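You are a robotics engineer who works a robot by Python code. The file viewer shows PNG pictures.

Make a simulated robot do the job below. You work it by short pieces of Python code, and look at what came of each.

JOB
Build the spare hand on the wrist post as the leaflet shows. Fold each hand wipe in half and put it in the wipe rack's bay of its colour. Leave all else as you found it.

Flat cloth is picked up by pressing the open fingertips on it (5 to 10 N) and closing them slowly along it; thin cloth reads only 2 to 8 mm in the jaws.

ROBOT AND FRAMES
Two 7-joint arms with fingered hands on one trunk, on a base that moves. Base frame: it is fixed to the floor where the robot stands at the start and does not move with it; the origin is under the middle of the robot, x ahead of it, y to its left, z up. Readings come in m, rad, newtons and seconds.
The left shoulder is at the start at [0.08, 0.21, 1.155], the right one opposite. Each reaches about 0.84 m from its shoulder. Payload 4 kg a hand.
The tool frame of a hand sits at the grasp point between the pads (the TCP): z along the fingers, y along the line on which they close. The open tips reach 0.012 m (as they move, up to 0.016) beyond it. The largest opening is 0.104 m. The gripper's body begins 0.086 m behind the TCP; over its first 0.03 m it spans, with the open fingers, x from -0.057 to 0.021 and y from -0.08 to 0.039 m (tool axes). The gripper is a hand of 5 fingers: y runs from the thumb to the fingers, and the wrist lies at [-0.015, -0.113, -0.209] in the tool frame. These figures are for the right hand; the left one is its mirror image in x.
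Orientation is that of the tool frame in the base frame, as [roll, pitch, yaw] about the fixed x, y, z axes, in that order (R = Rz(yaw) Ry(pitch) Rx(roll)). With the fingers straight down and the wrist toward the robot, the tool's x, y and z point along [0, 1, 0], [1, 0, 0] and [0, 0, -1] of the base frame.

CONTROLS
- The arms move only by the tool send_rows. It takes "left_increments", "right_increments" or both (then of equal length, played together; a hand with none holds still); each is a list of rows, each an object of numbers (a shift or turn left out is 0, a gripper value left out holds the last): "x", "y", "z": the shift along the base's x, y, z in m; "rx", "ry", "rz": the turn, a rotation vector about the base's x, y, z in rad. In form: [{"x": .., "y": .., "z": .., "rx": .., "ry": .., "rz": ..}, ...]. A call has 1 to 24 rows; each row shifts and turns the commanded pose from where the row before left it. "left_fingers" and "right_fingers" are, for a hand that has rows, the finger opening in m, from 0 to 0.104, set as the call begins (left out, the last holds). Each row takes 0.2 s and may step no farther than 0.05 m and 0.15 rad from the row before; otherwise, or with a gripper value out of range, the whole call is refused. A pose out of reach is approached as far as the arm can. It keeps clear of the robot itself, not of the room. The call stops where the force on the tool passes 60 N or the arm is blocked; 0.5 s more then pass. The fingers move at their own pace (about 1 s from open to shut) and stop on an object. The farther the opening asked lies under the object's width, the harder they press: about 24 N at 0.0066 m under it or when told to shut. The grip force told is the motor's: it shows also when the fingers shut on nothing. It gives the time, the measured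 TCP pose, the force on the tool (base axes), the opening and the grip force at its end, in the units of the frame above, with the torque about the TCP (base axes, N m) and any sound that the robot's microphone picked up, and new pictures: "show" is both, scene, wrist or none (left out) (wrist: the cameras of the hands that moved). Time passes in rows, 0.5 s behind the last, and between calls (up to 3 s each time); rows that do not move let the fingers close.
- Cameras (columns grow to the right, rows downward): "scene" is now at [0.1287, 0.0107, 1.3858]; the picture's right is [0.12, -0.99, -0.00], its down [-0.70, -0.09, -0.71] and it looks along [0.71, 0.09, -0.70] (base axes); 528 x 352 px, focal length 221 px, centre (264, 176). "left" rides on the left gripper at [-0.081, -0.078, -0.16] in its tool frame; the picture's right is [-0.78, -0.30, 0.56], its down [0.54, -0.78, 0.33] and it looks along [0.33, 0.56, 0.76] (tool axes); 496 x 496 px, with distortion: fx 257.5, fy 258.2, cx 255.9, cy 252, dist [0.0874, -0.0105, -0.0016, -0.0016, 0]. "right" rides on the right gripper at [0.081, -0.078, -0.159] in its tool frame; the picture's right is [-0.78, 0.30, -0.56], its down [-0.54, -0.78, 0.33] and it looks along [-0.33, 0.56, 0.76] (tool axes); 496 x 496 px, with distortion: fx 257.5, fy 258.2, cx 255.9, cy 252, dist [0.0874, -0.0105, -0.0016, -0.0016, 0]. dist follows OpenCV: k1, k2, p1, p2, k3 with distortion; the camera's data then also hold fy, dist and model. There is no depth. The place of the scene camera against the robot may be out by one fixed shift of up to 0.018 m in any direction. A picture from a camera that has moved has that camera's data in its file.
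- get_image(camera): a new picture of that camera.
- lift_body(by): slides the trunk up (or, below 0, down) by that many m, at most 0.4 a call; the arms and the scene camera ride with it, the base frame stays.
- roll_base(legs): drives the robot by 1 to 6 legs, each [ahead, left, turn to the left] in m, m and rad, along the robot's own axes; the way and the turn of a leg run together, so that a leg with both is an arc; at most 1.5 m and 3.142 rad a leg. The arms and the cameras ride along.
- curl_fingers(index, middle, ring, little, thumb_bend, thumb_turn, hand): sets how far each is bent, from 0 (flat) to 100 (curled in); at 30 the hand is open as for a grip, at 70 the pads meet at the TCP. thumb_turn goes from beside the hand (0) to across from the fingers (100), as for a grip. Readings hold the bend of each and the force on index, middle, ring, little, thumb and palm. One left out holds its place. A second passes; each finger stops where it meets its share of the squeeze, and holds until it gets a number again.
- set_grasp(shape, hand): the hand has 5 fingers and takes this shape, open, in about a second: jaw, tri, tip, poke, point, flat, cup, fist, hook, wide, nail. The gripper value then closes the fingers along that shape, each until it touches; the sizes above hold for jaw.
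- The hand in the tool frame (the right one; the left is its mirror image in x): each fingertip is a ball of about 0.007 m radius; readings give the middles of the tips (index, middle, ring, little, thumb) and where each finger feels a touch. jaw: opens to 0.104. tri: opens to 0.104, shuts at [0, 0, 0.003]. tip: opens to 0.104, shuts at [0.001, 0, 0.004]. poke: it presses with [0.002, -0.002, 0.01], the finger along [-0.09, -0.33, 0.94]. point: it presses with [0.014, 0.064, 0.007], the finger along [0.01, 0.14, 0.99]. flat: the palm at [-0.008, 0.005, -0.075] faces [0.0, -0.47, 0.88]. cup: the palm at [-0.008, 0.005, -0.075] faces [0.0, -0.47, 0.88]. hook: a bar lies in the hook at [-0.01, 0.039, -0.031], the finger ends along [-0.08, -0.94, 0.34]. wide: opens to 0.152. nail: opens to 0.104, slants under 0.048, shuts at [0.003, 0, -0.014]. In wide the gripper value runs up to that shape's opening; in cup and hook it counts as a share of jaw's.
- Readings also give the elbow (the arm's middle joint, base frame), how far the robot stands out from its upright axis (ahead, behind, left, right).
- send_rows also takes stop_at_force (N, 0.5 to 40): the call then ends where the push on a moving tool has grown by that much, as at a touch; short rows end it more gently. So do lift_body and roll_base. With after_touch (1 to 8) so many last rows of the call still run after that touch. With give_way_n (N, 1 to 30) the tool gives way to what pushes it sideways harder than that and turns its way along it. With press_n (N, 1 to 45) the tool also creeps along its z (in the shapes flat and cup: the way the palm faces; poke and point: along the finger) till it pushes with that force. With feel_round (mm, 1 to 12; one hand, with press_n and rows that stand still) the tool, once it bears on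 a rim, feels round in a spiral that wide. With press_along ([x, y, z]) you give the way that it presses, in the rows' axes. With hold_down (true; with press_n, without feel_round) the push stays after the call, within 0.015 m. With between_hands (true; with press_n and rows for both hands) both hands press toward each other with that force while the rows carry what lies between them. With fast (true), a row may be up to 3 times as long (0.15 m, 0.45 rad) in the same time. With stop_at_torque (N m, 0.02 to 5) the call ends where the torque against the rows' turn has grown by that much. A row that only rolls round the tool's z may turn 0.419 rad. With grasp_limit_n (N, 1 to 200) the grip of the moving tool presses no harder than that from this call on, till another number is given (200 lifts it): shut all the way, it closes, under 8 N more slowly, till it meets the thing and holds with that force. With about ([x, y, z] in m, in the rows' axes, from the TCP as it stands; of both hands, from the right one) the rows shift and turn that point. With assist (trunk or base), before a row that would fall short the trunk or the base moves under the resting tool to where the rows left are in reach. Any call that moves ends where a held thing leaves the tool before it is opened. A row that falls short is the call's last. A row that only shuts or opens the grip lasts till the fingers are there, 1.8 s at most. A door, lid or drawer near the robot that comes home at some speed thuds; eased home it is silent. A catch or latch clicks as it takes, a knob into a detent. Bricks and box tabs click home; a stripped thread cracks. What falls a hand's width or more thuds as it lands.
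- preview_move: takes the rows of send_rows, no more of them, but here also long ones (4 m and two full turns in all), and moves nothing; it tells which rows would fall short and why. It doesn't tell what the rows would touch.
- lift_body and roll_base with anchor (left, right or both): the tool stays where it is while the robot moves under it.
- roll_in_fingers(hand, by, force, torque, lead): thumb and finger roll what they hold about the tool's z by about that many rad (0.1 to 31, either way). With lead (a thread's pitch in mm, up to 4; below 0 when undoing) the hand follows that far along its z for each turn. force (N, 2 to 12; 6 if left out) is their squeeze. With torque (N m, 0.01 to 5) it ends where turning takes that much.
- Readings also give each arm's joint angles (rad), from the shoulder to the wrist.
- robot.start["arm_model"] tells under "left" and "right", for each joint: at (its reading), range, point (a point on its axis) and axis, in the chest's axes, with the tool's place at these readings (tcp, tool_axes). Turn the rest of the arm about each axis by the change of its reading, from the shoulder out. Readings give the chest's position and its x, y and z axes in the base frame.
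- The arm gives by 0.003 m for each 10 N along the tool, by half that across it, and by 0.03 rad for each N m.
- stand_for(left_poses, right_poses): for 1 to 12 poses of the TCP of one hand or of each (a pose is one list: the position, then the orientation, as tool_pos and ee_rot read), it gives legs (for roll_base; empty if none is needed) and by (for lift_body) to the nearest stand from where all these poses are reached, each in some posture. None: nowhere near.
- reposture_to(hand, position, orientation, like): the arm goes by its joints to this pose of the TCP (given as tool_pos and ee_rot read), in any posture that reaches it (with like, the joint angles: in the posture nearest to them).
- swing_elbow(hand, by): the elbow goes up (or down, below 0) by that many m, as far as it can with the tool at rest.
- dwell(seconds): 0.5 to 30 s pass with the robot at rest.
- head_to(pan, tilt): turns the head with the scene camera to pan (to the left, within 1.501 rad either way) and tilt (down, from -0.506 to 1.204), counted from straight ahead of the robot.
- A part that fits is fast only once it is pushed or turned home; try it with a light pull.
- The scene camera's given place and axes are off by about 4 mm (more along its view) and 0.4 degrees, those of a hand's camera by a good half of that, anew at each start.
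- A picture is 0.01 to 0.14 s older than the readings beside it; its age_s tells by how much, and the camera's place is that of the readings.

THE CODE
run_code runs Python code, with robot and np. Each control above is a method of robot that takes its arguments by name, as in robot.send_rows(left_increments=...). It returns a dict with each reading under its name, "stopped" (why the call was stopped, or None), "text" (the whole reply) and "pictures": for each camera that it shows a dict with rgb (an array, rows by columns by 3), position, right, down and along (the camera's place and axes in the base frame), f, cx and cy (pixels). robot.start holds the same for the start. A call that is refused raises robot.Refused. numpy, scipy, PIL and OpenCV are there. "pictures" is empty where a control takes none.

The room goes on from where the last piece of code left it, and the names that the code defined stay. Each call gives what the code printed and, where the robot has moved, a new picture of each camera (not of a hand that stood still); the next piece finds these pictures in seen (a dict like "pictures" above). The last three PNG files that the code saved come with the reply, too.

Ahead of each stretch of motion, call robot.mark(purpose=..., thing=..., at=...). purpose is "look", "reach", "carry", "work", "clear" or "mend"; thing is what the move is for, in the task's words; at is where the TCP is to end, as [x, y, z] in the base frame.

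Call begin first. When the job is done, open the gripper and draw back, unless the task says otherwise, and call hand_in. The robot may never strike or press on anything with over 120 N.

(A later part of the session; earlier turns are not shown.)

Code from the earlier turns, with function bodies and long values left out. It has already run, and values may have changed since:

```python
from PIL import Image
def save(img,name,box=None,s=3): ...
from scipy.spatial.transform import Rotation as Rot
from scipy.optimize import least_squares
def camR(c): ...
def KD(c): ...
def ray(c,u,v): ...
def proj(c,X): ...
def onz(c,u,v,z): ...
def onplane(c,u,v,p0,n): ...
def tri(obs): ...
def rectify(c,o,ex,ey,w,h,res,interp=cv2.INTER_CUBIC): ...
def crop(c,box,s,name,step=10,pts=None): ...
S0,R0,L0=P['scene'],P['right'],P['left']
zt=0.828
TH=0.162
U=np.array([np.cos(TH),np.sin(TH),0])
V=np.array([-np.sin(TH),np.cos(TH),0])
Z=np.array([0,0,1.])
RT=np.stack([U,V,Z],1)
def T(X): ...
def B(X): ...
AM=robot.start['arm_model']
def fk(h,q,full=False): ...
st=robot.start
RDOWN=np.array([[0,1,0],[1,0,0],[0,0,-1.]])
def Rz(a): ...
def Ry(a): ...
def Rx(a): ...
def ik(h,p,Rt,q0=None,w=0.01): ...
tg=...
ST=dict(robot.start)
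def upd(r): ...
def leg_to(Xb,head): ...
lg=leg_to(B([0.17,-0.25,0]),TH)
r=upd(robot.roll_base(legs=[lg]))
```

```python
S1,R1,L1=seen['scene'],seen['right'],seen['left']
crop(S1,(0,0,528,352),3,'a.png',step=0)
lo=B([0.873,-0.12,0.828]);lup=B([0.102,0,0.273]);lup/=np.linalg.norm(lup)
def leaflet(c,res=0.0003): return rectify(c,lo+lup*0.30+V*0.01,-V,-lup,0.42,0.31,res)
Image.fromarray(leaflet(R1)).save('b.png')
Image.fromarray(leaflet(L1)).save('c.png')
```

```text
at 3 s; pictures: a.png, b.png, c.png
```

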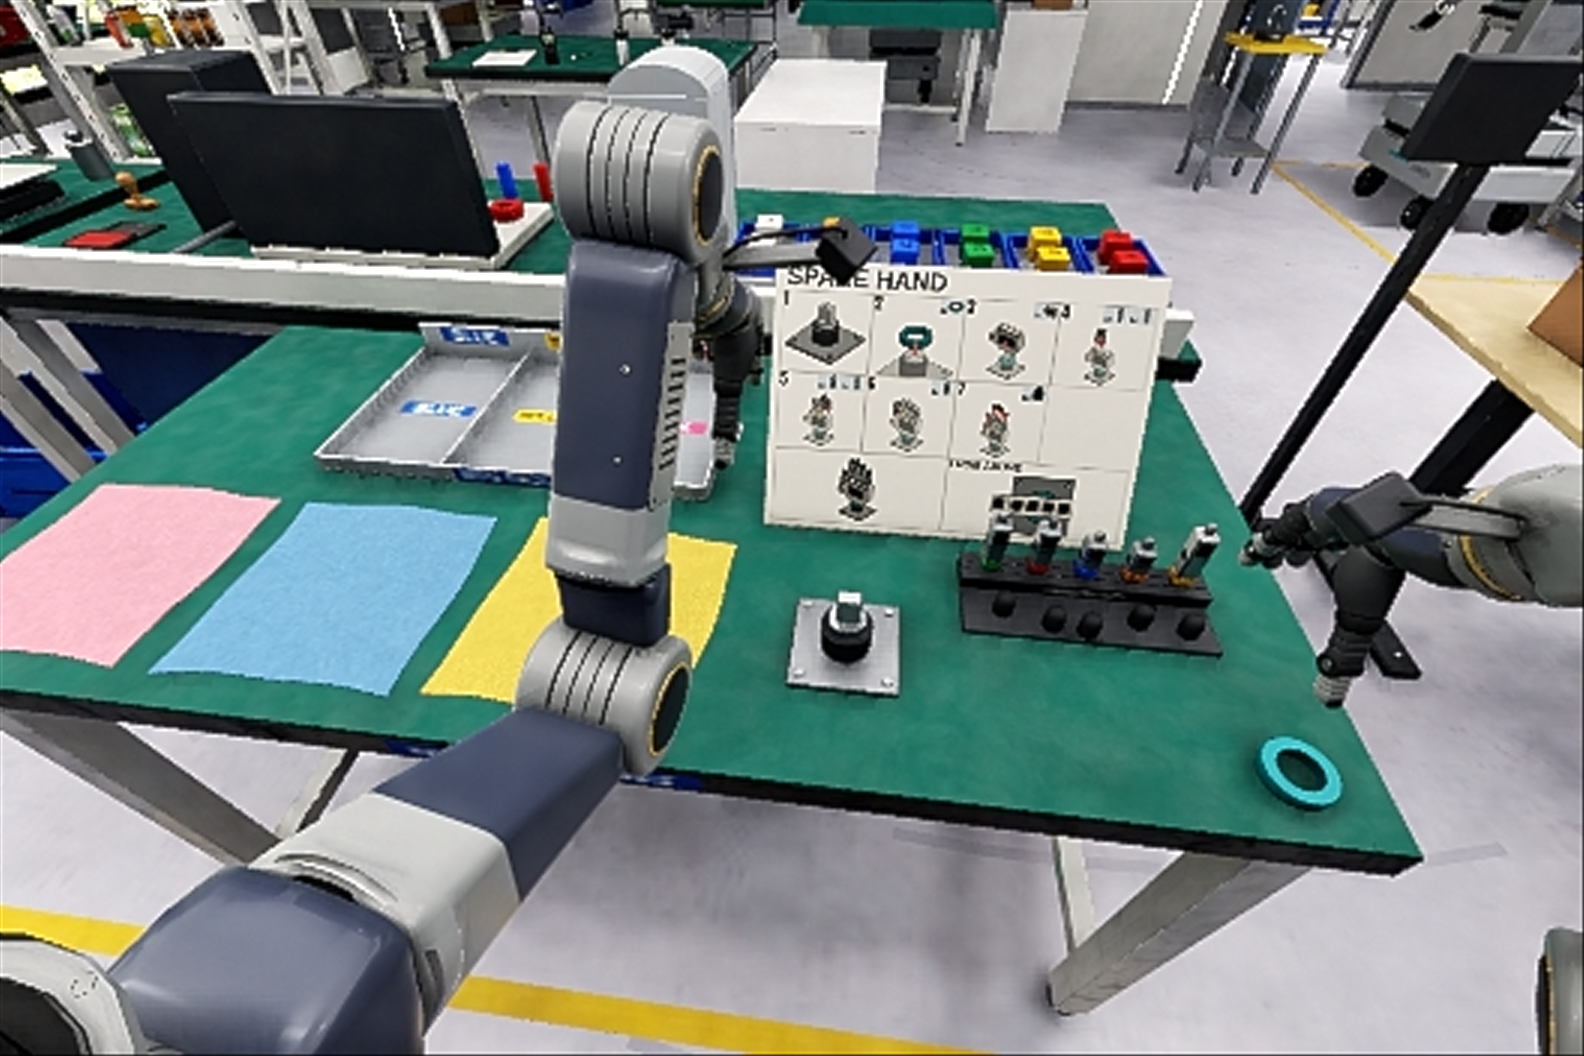

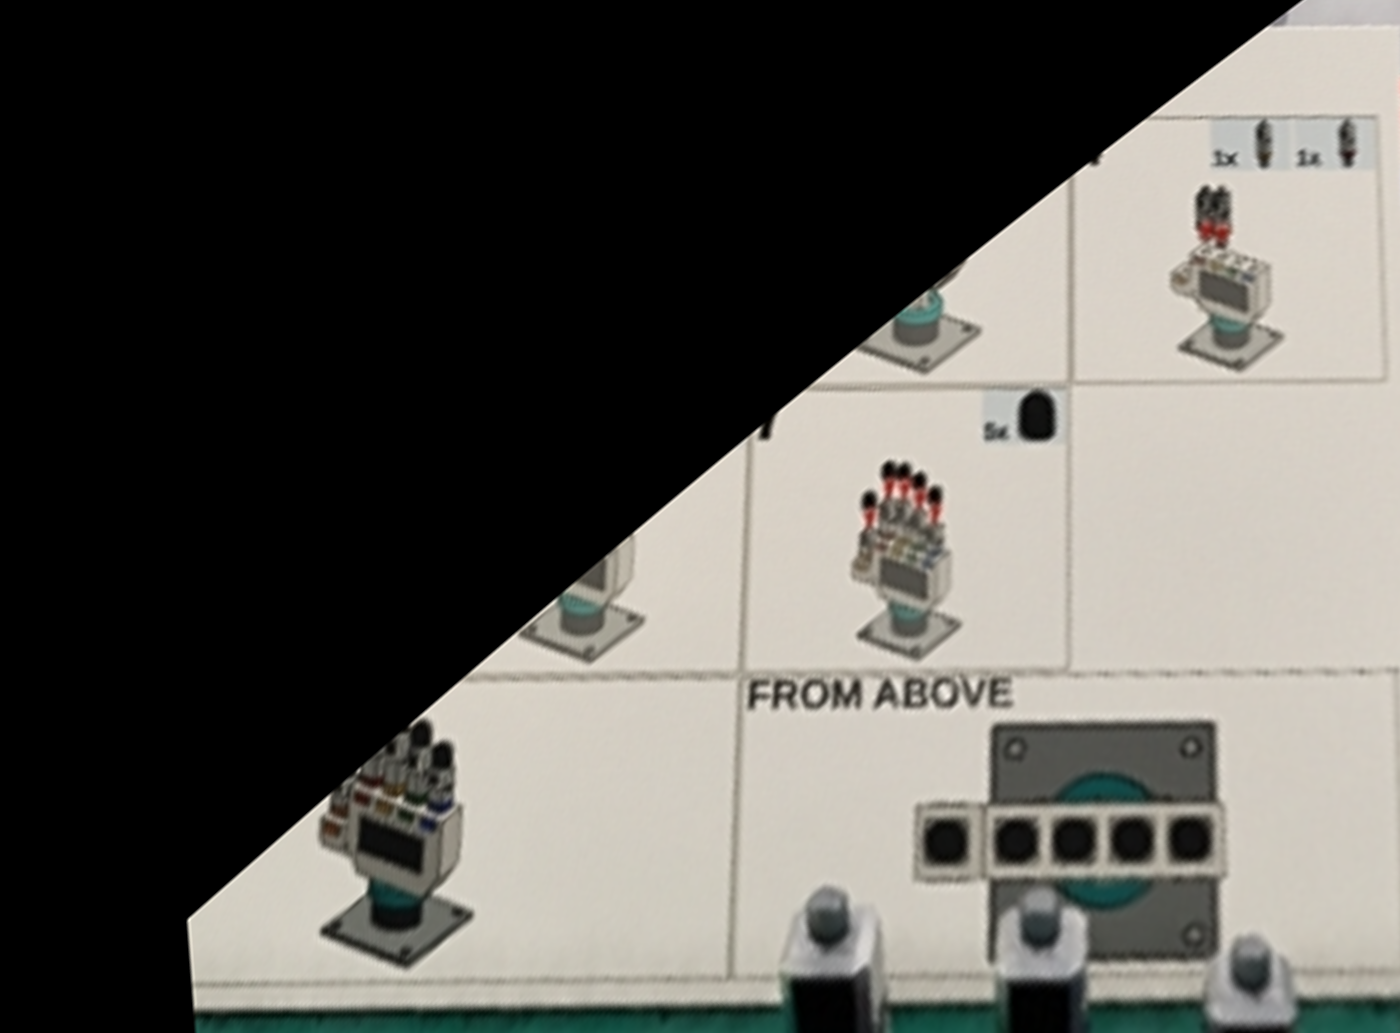

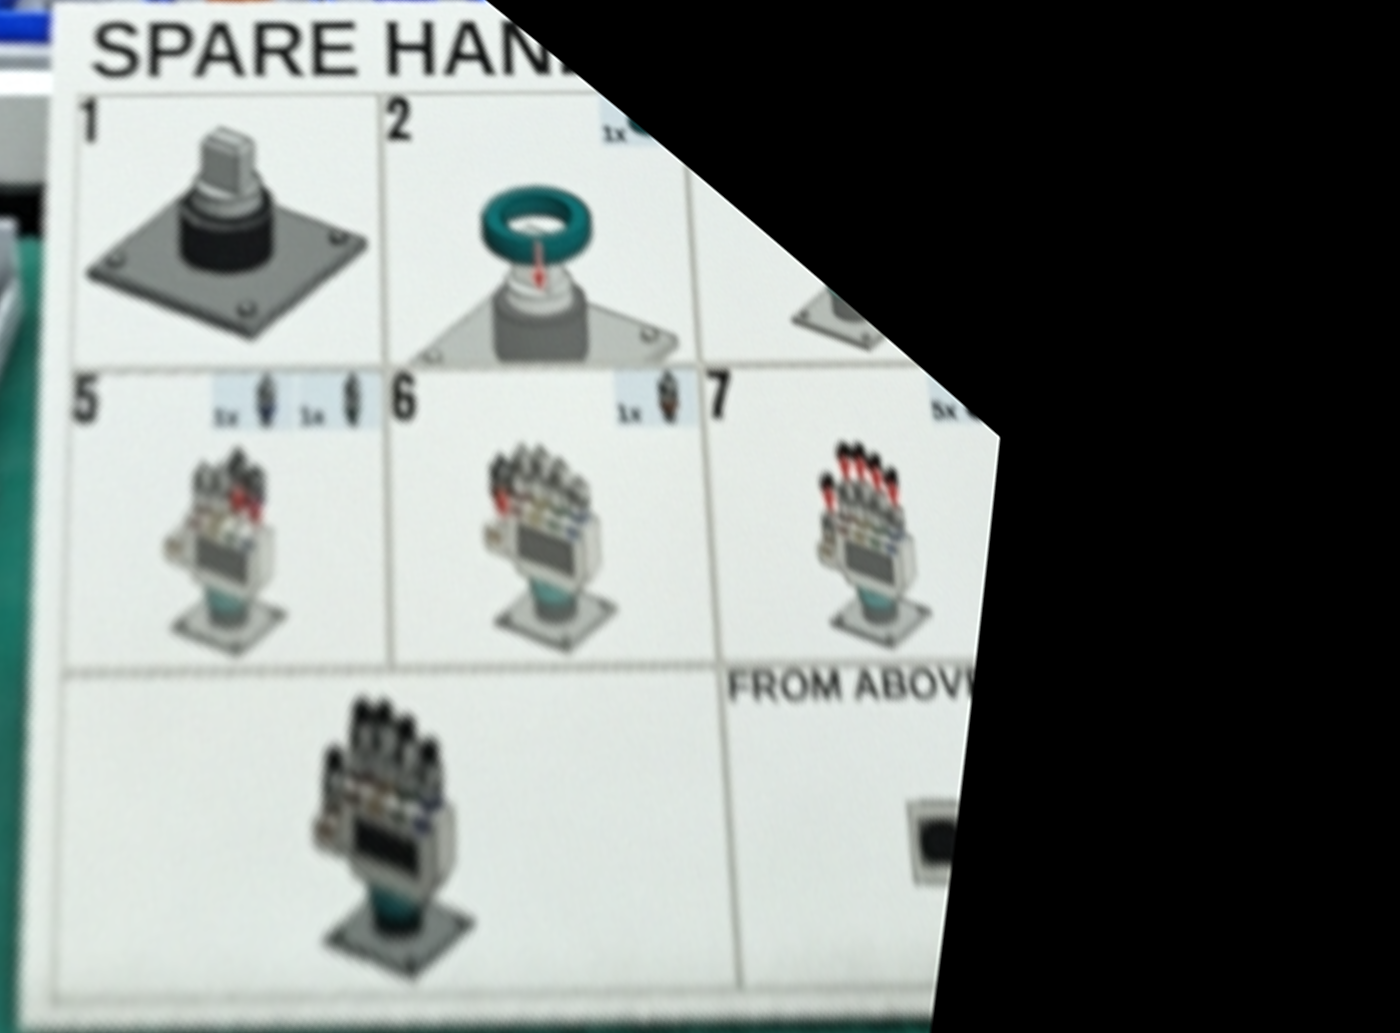

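```python
a=np.hstack([crop(S0,(130,60,300,170),5,None,0),crop(S1,(120,70,290,180),5,None,0)])
Image.fromarray(a).save('a.png')
a=np.hstack([crop(L0,(20,0,300,280),3,None,0),crop(L1,(20,20,300,300),3,None,0)])
Image.fromarray(a).save('b.png')
a=np.hstack([crop(R0,(296,0,496,280),4,None,0),crop(R1,(296,0,496,280),4,None,0)])
Image.fromarray(a).save('c.png')
```

```text
at 3 s; pictures: a.png, b.png, c.png
```

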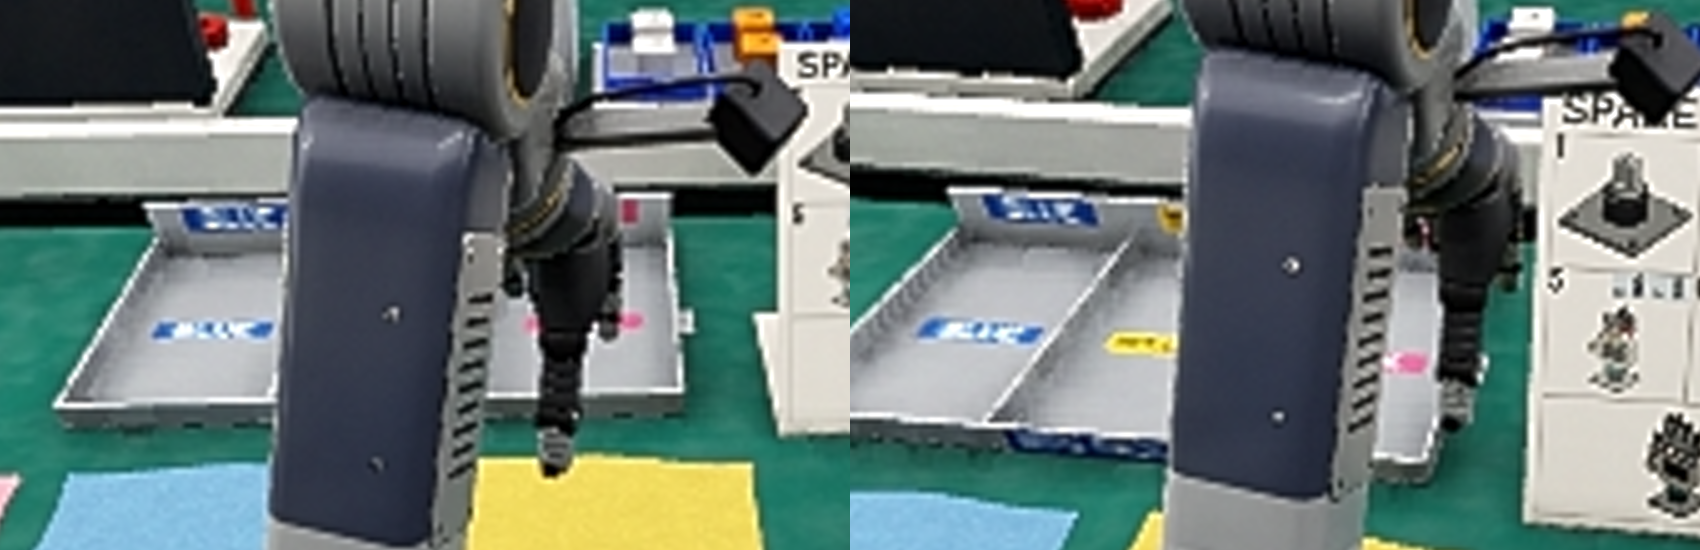

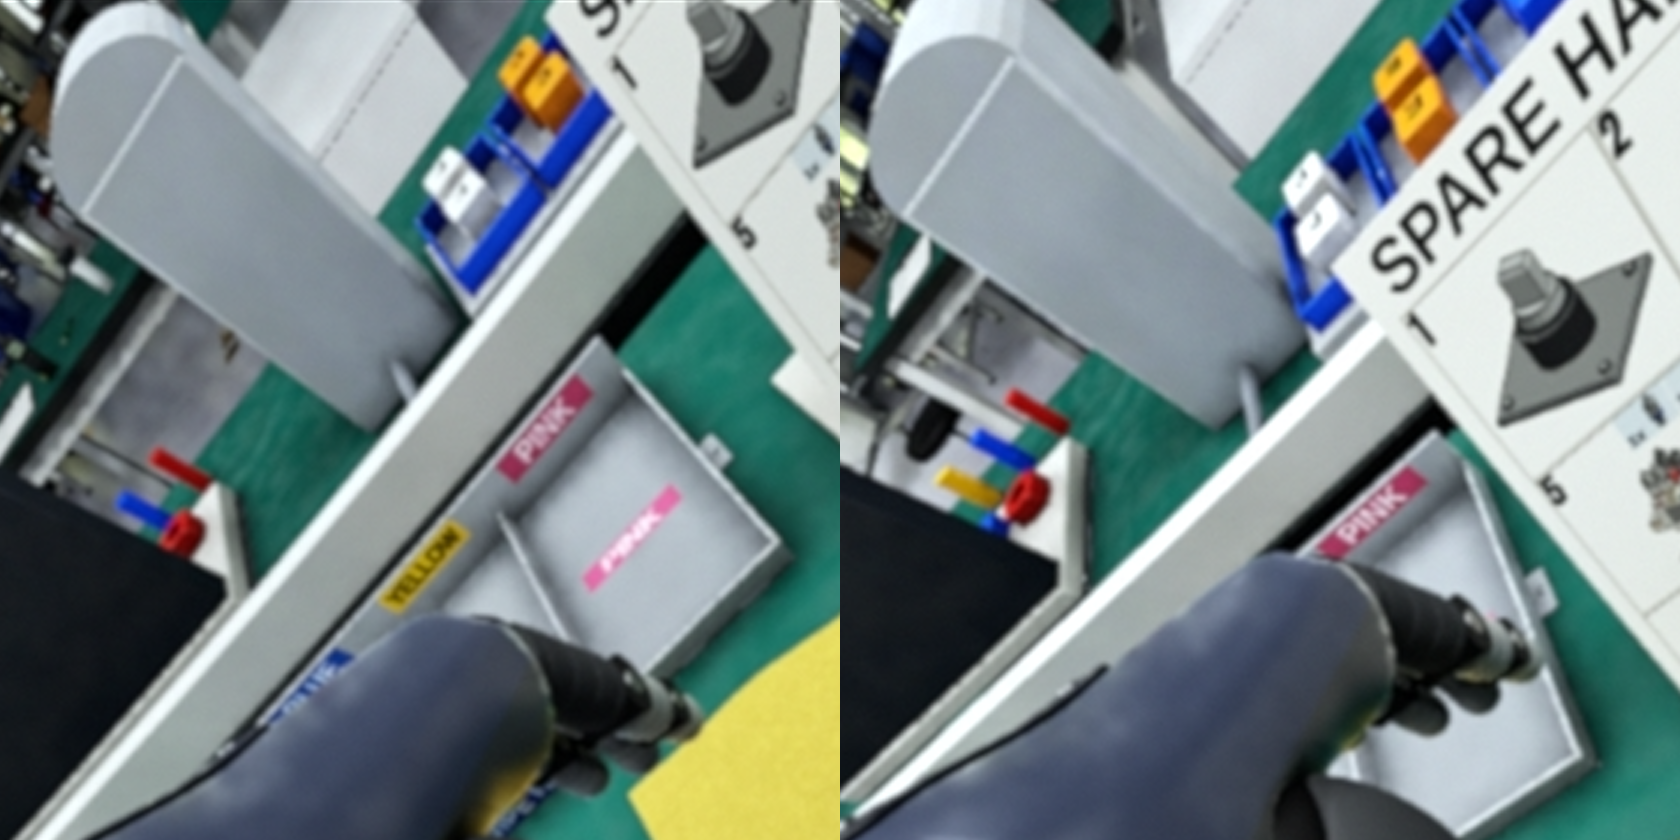

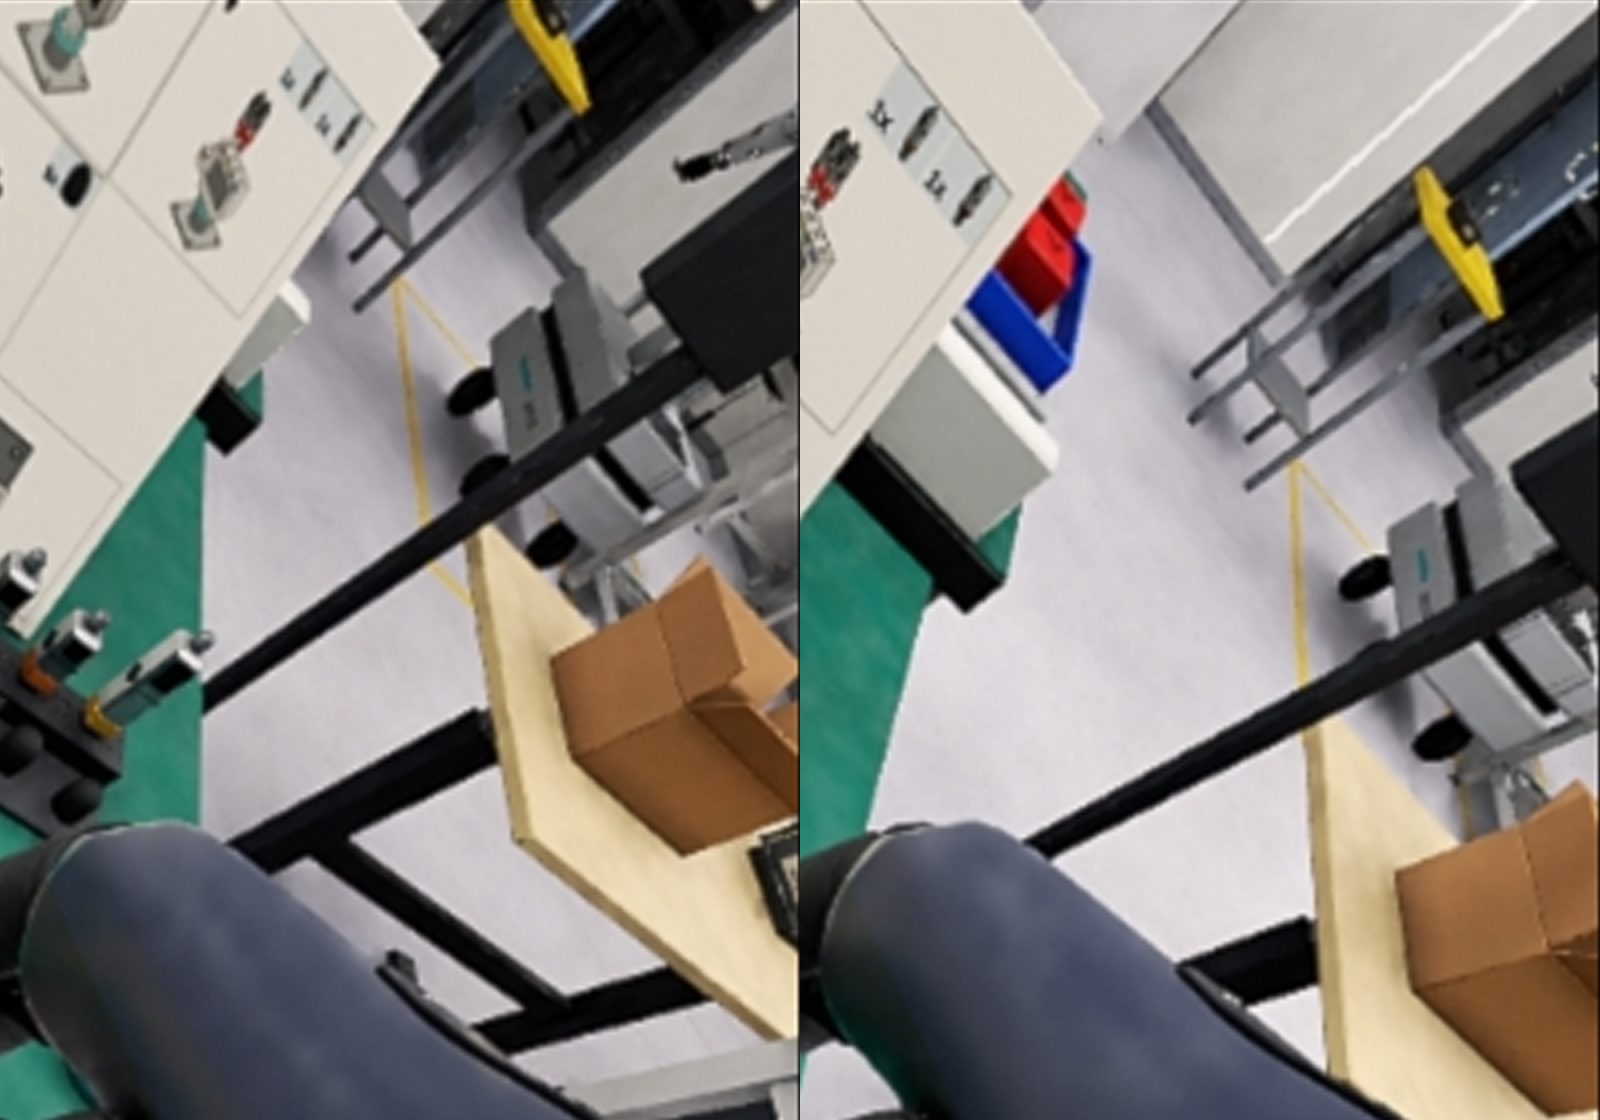

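```python
robot.mark(purpose='look',thing='palm of the spare hand',at=ST['right_tool_pos'])
r=upd(robot.head_to(pan=-1.0,tilt=0.55));S2=r['pictures']['scene']
crop(S2,(0,0,528,352),3,'a.png',step=0)
```

```text
at 4 s; pictures: scene, a.png
```

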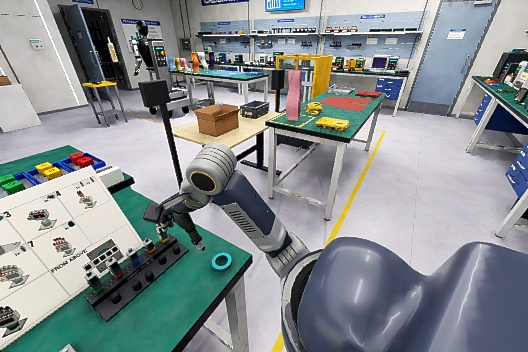

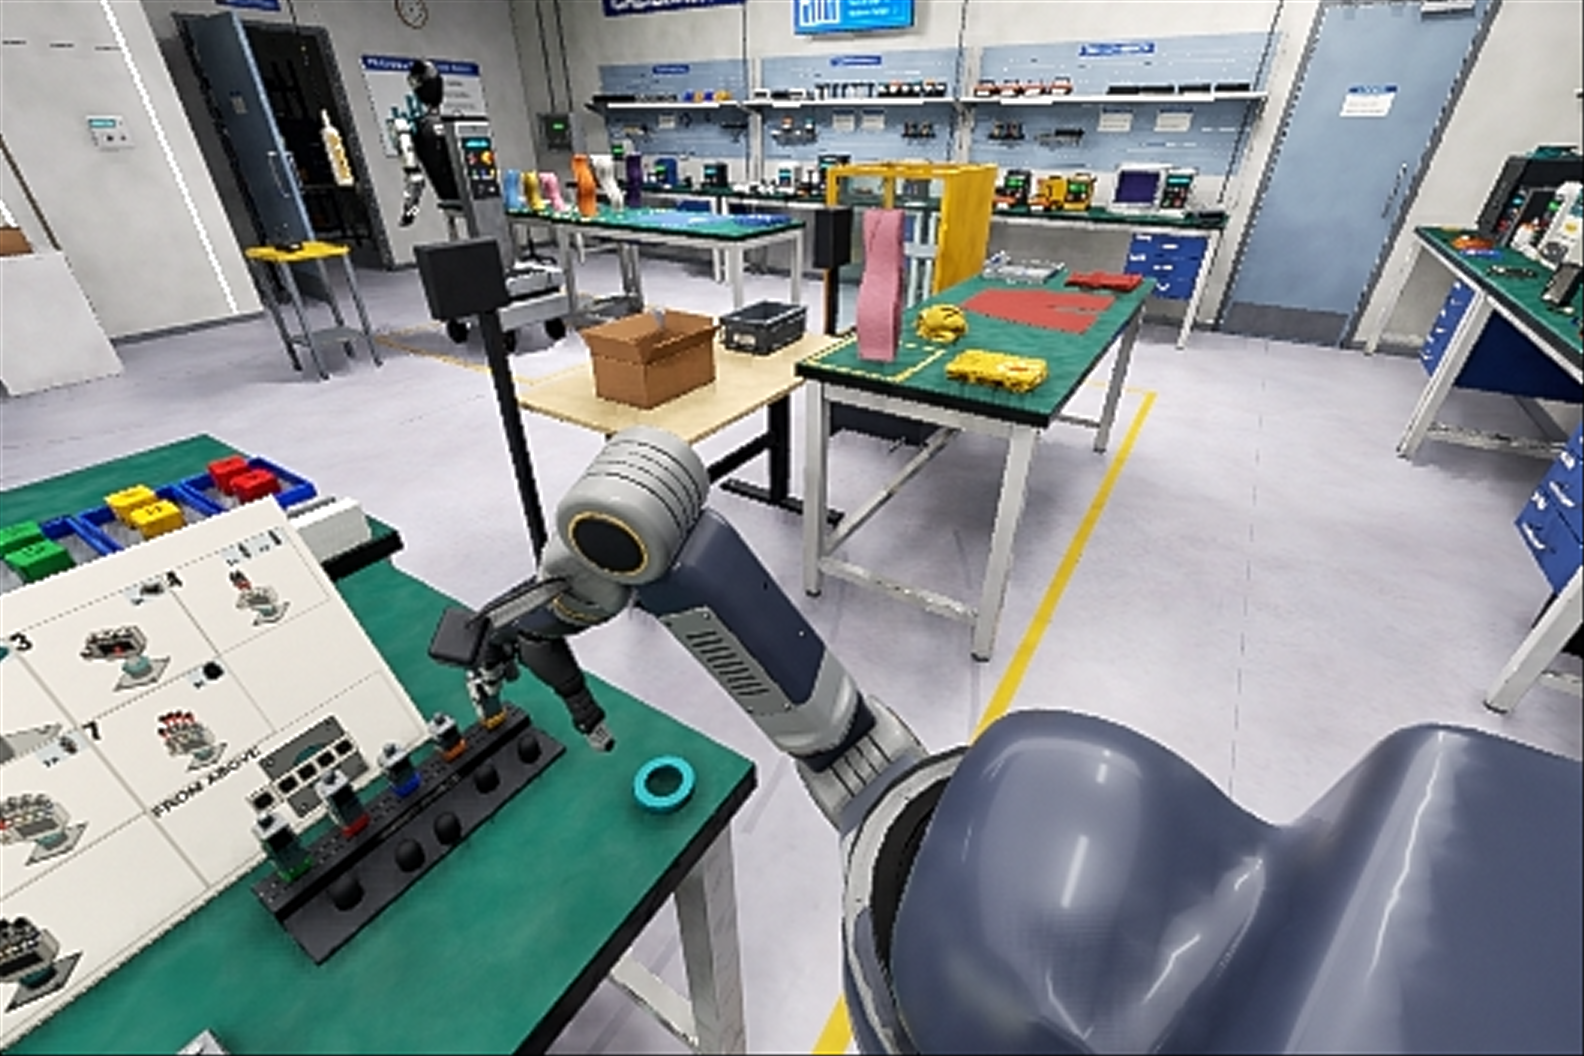

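```python
def top(c,u0,u1,v0,v1,z,res):
    return rectify(c,B([u1,v1,z]),-V,-U,v1-v0,u1-u0,res)
ims=[top(c,0.5,1.3,-0.8,0.8,zt,0.002) for c in(S0,S1,L0,L1,R0,R1)]
Image.fromarray(np.vstack([np.hstack(ims[0:2]),np.hstack(ims[2:4]),np.hstack(ims[4:6])])).save('a.png')
crop(S2,(0,170,170,352),7,'b.png')
```

```text
at 4 s; pictures: a.png, b.png
```

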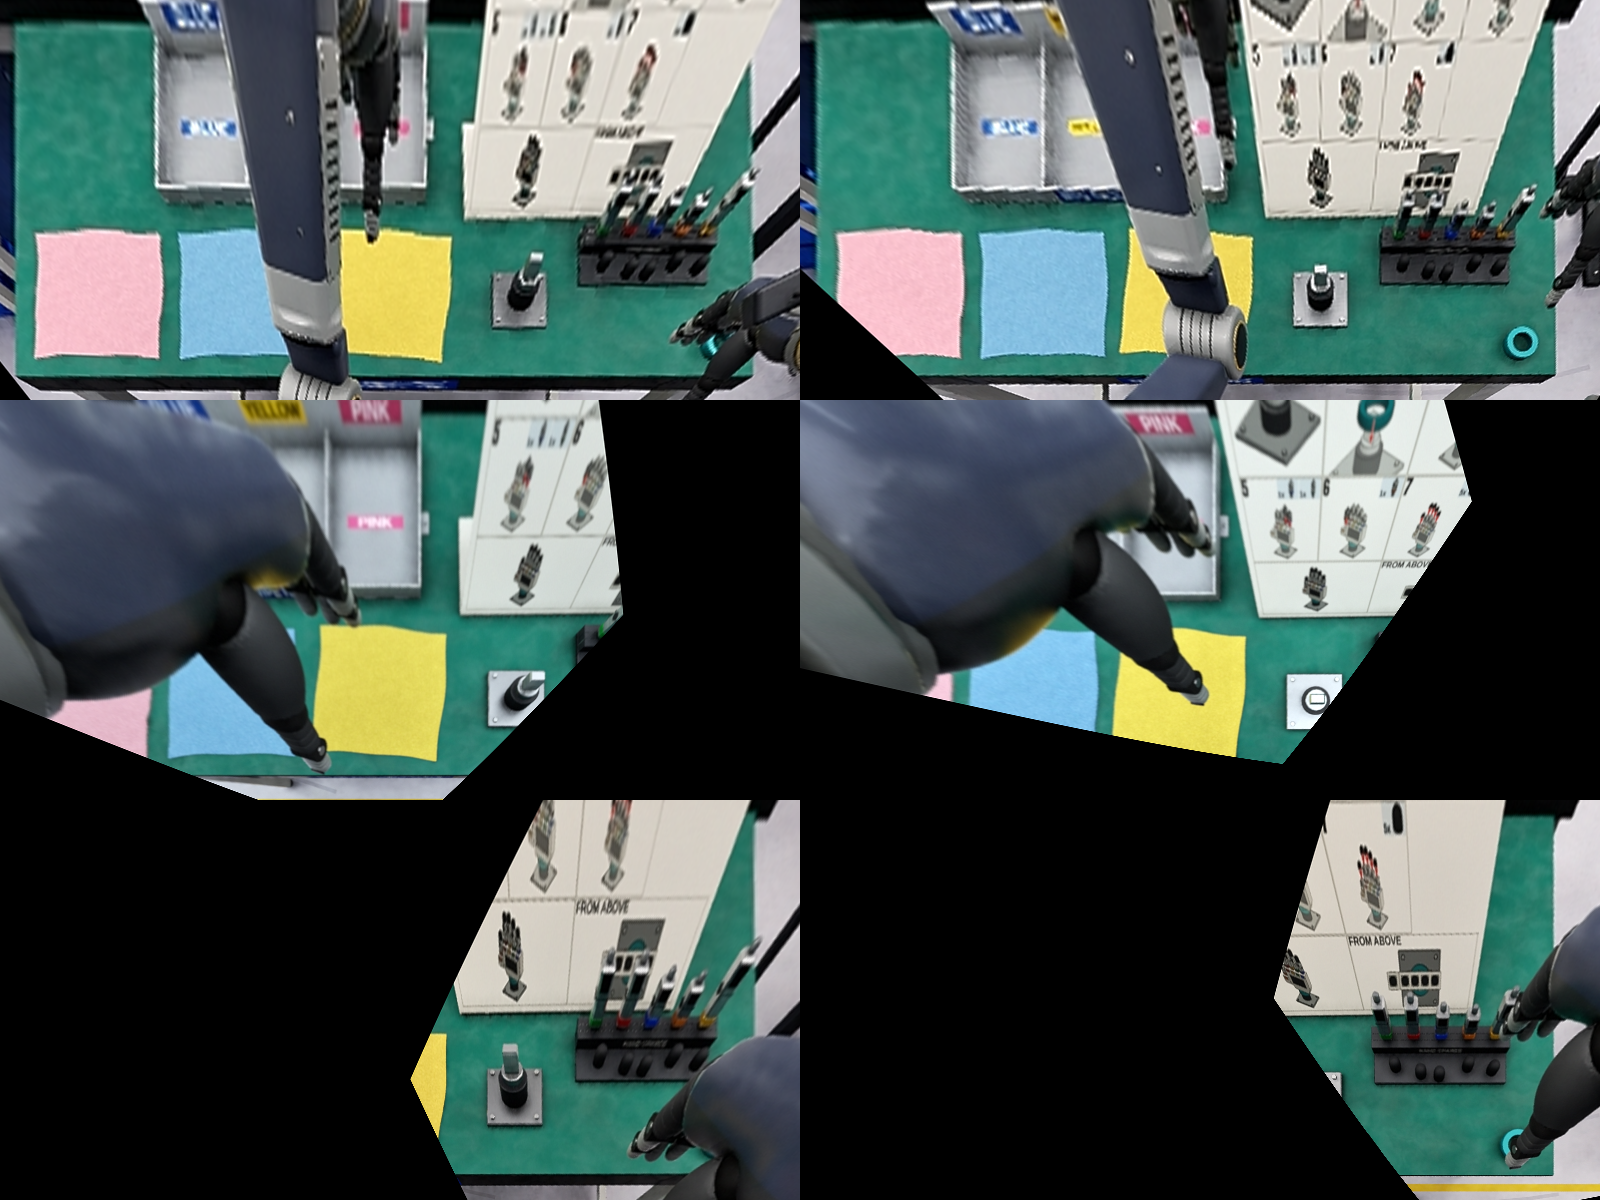

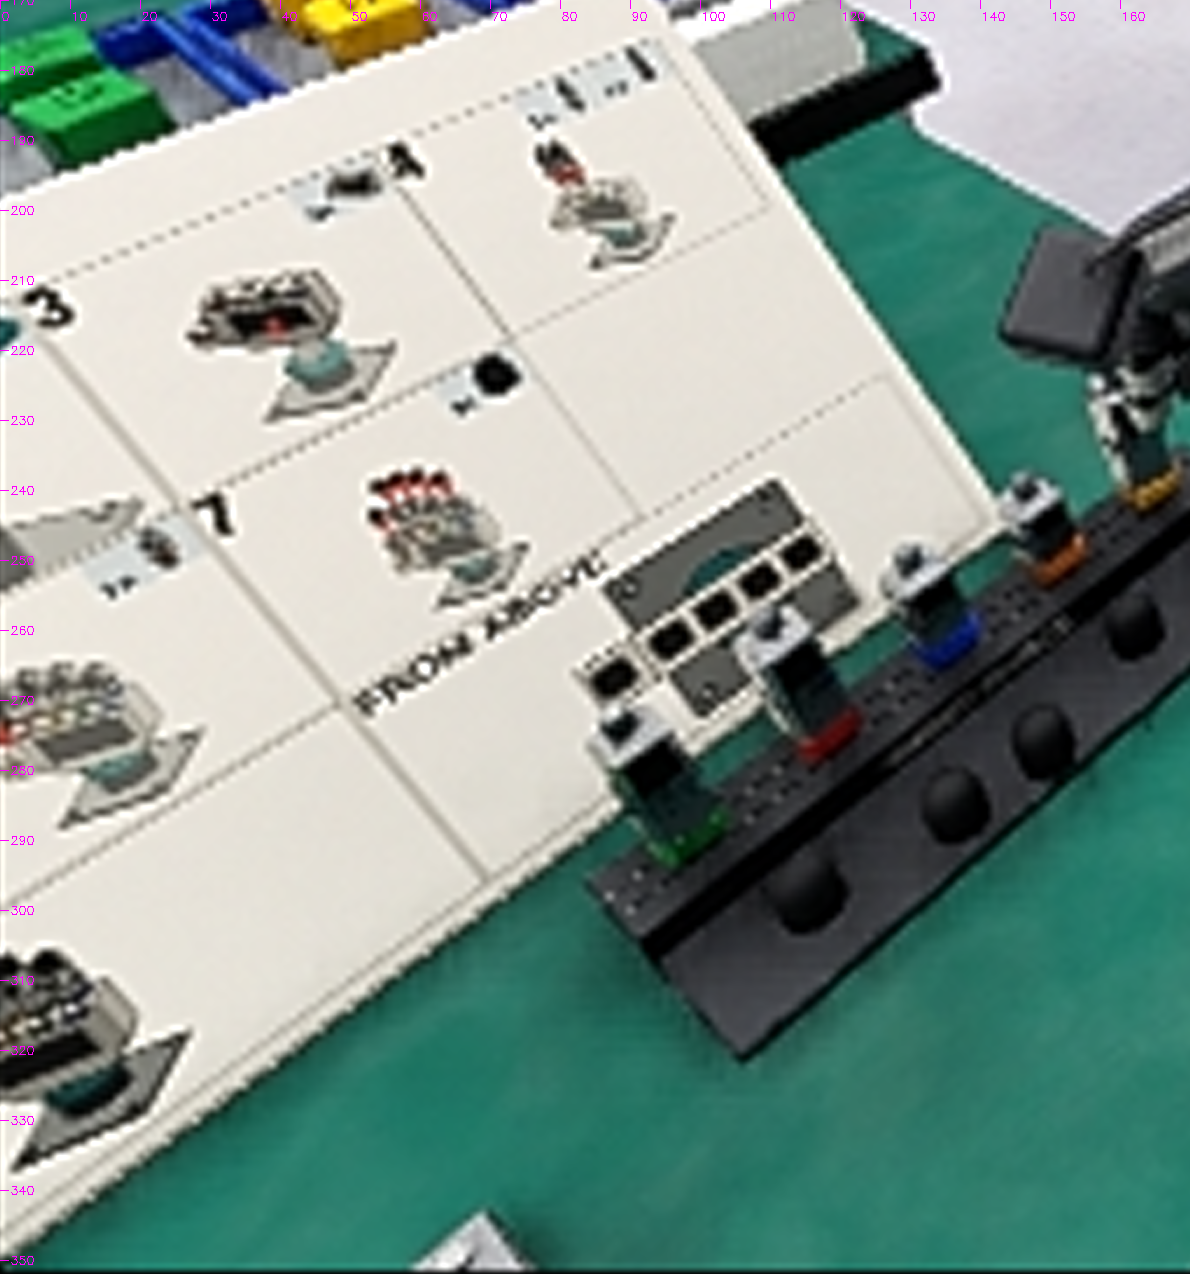

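```python
robot.mark(purpose='look',thing='palm of the spare hand',at=ST['right_tool_pos'])
r=upd(robot.head_to(pan=1.15,tilt=0.55));S3=r['pictures']['scene']
crop(S3,(0,0,528,352),3,'a.png',step=0)
a=np.hstack([crop(S2,(70,55,140,135),10,None,0),crop(S1,(390,0,460,80),10,None,0)])
Image.fromarray(a).save('b.png')
```

```text
at 7 s; pictures: scene, a.png, b.png
```

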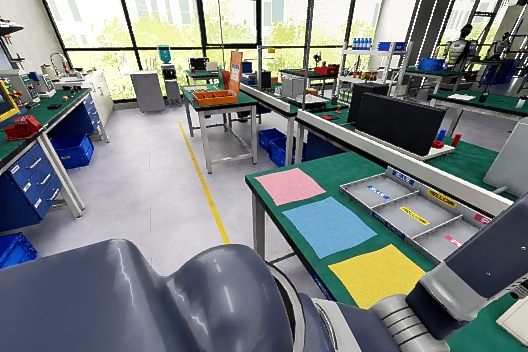

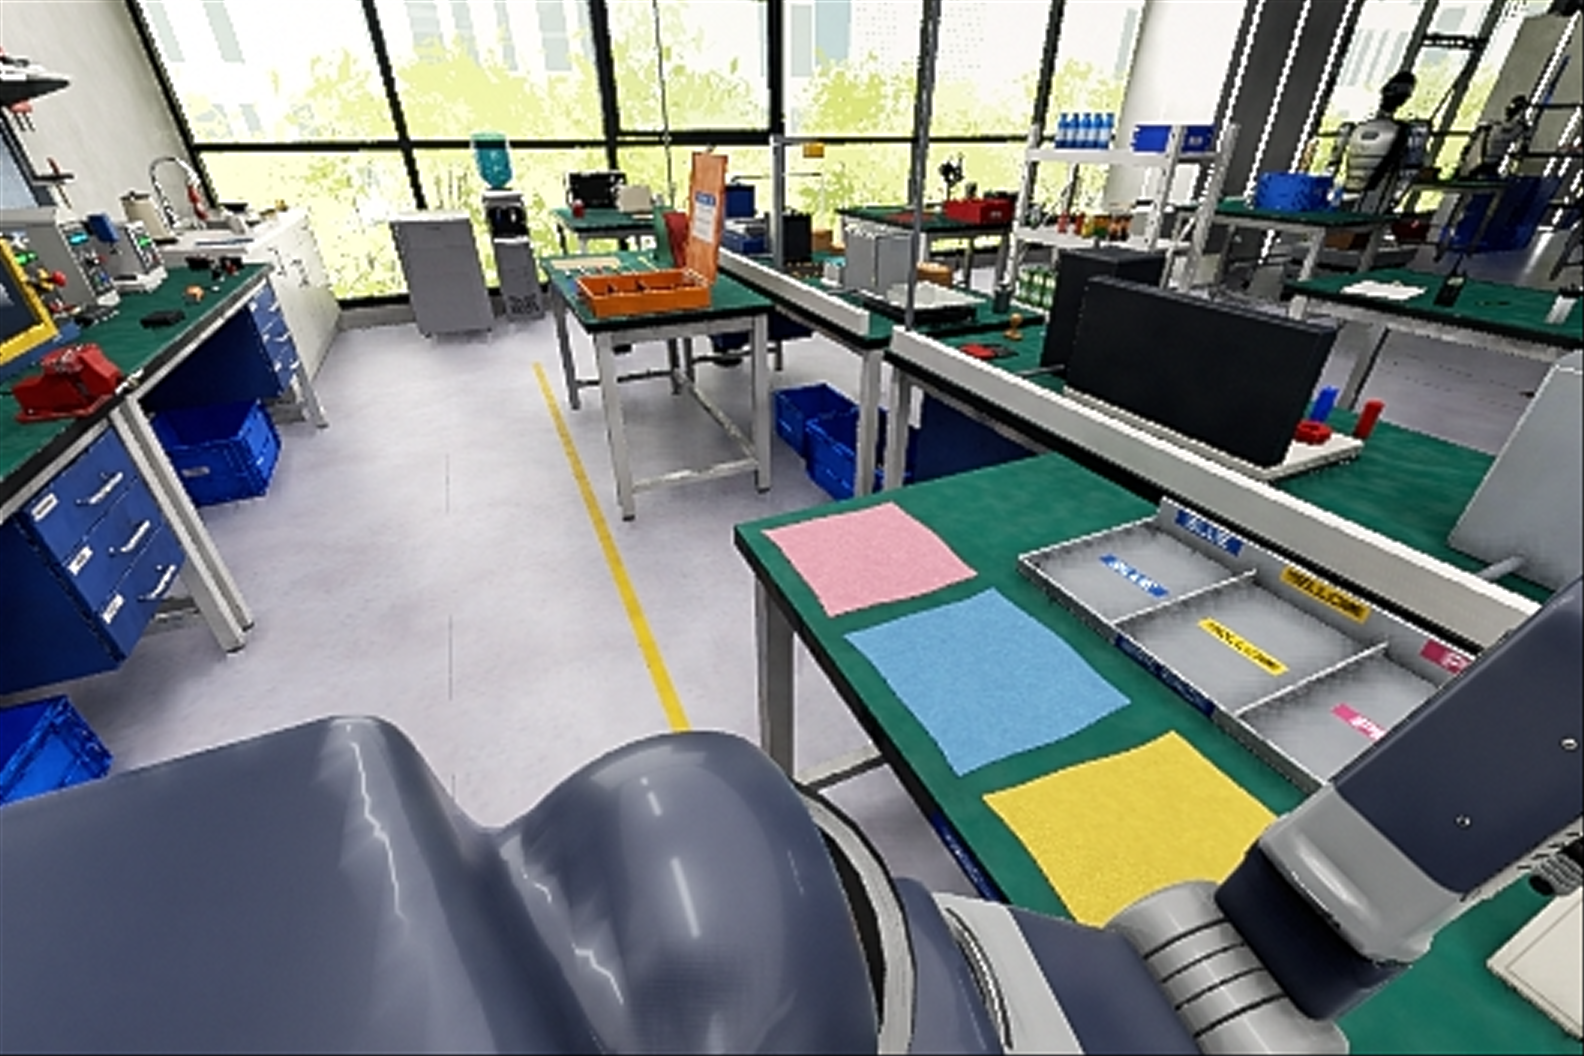

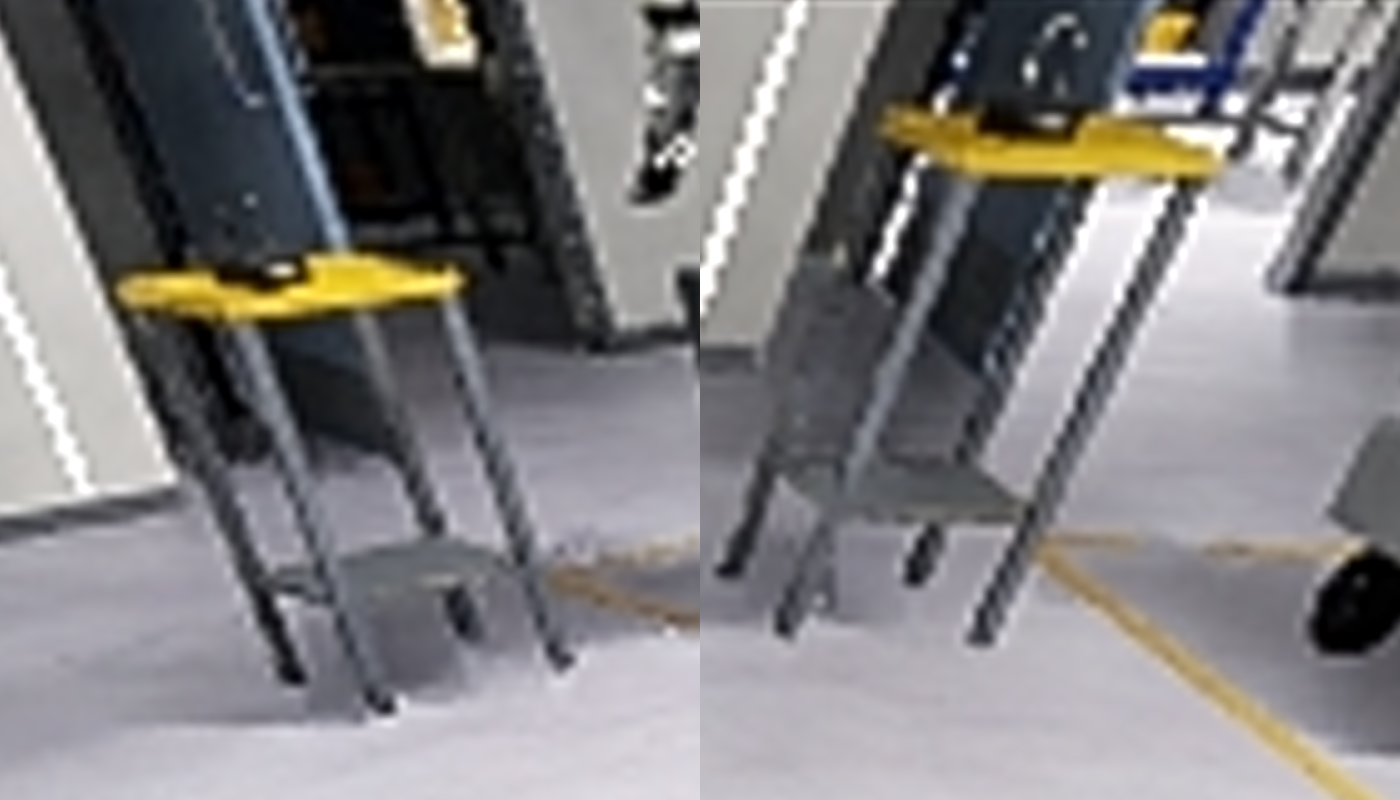

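```python
def persp(c,X,half,n=600):
    p=np.array(c['position']);d=np.array(X)-p;d/=np.linalg.norm(d)
    rr=np.cross(d,Z);rr/=np.linalg.norm(rr);dn=np.cross(d,rr)
    return rectify(c,np.array(X)-rr*half-dn*half,rr,dn,2*half,2*half,2*half/n*0.99999)[:n,:n]
X,e=tri([(S0,380,10),(S1,424,14.5),(S2,99,83.5),(R1,461,61)]);print(T(X),e)
print('feet',T(onz(S2,108,125.5,0)),T(onz(S2,126,121,0)),T(onz(S2,99,123,0)),T(onz(S2,116.5,118,0)))
print(T(onz(S1,398.5,63,0)),T(onz(S1,418,64,0)))
Xs=X
Image.fromarray(np.vstack([np.hstack([persp(c,X,0.3,500) for c in(S0,S1,S2)]),np.hstack([persp(c,X,0.3,500) for c in(R0,R1,R1)])])).save('a.png')
```

```text
[ 4.8057 -2.2114  0.765 ] [array([ 0.9, -1.4]), array([ 1.1, -0.4]), array([0.1, 0.7]), array([-2.4, -0.1])]
feet [ 5.0392 -2.2023  0.    ] [ 5.0238 -2.5457  0.    ] [ 5.3469 -2.1831  0.    ] [ 5.3932 -2.5493  0.    ]
[ 4.9674 -2.174   0.    ] [ 4.9532 -2.5127  0.    ]
at 7 s; pictures: a.png
```

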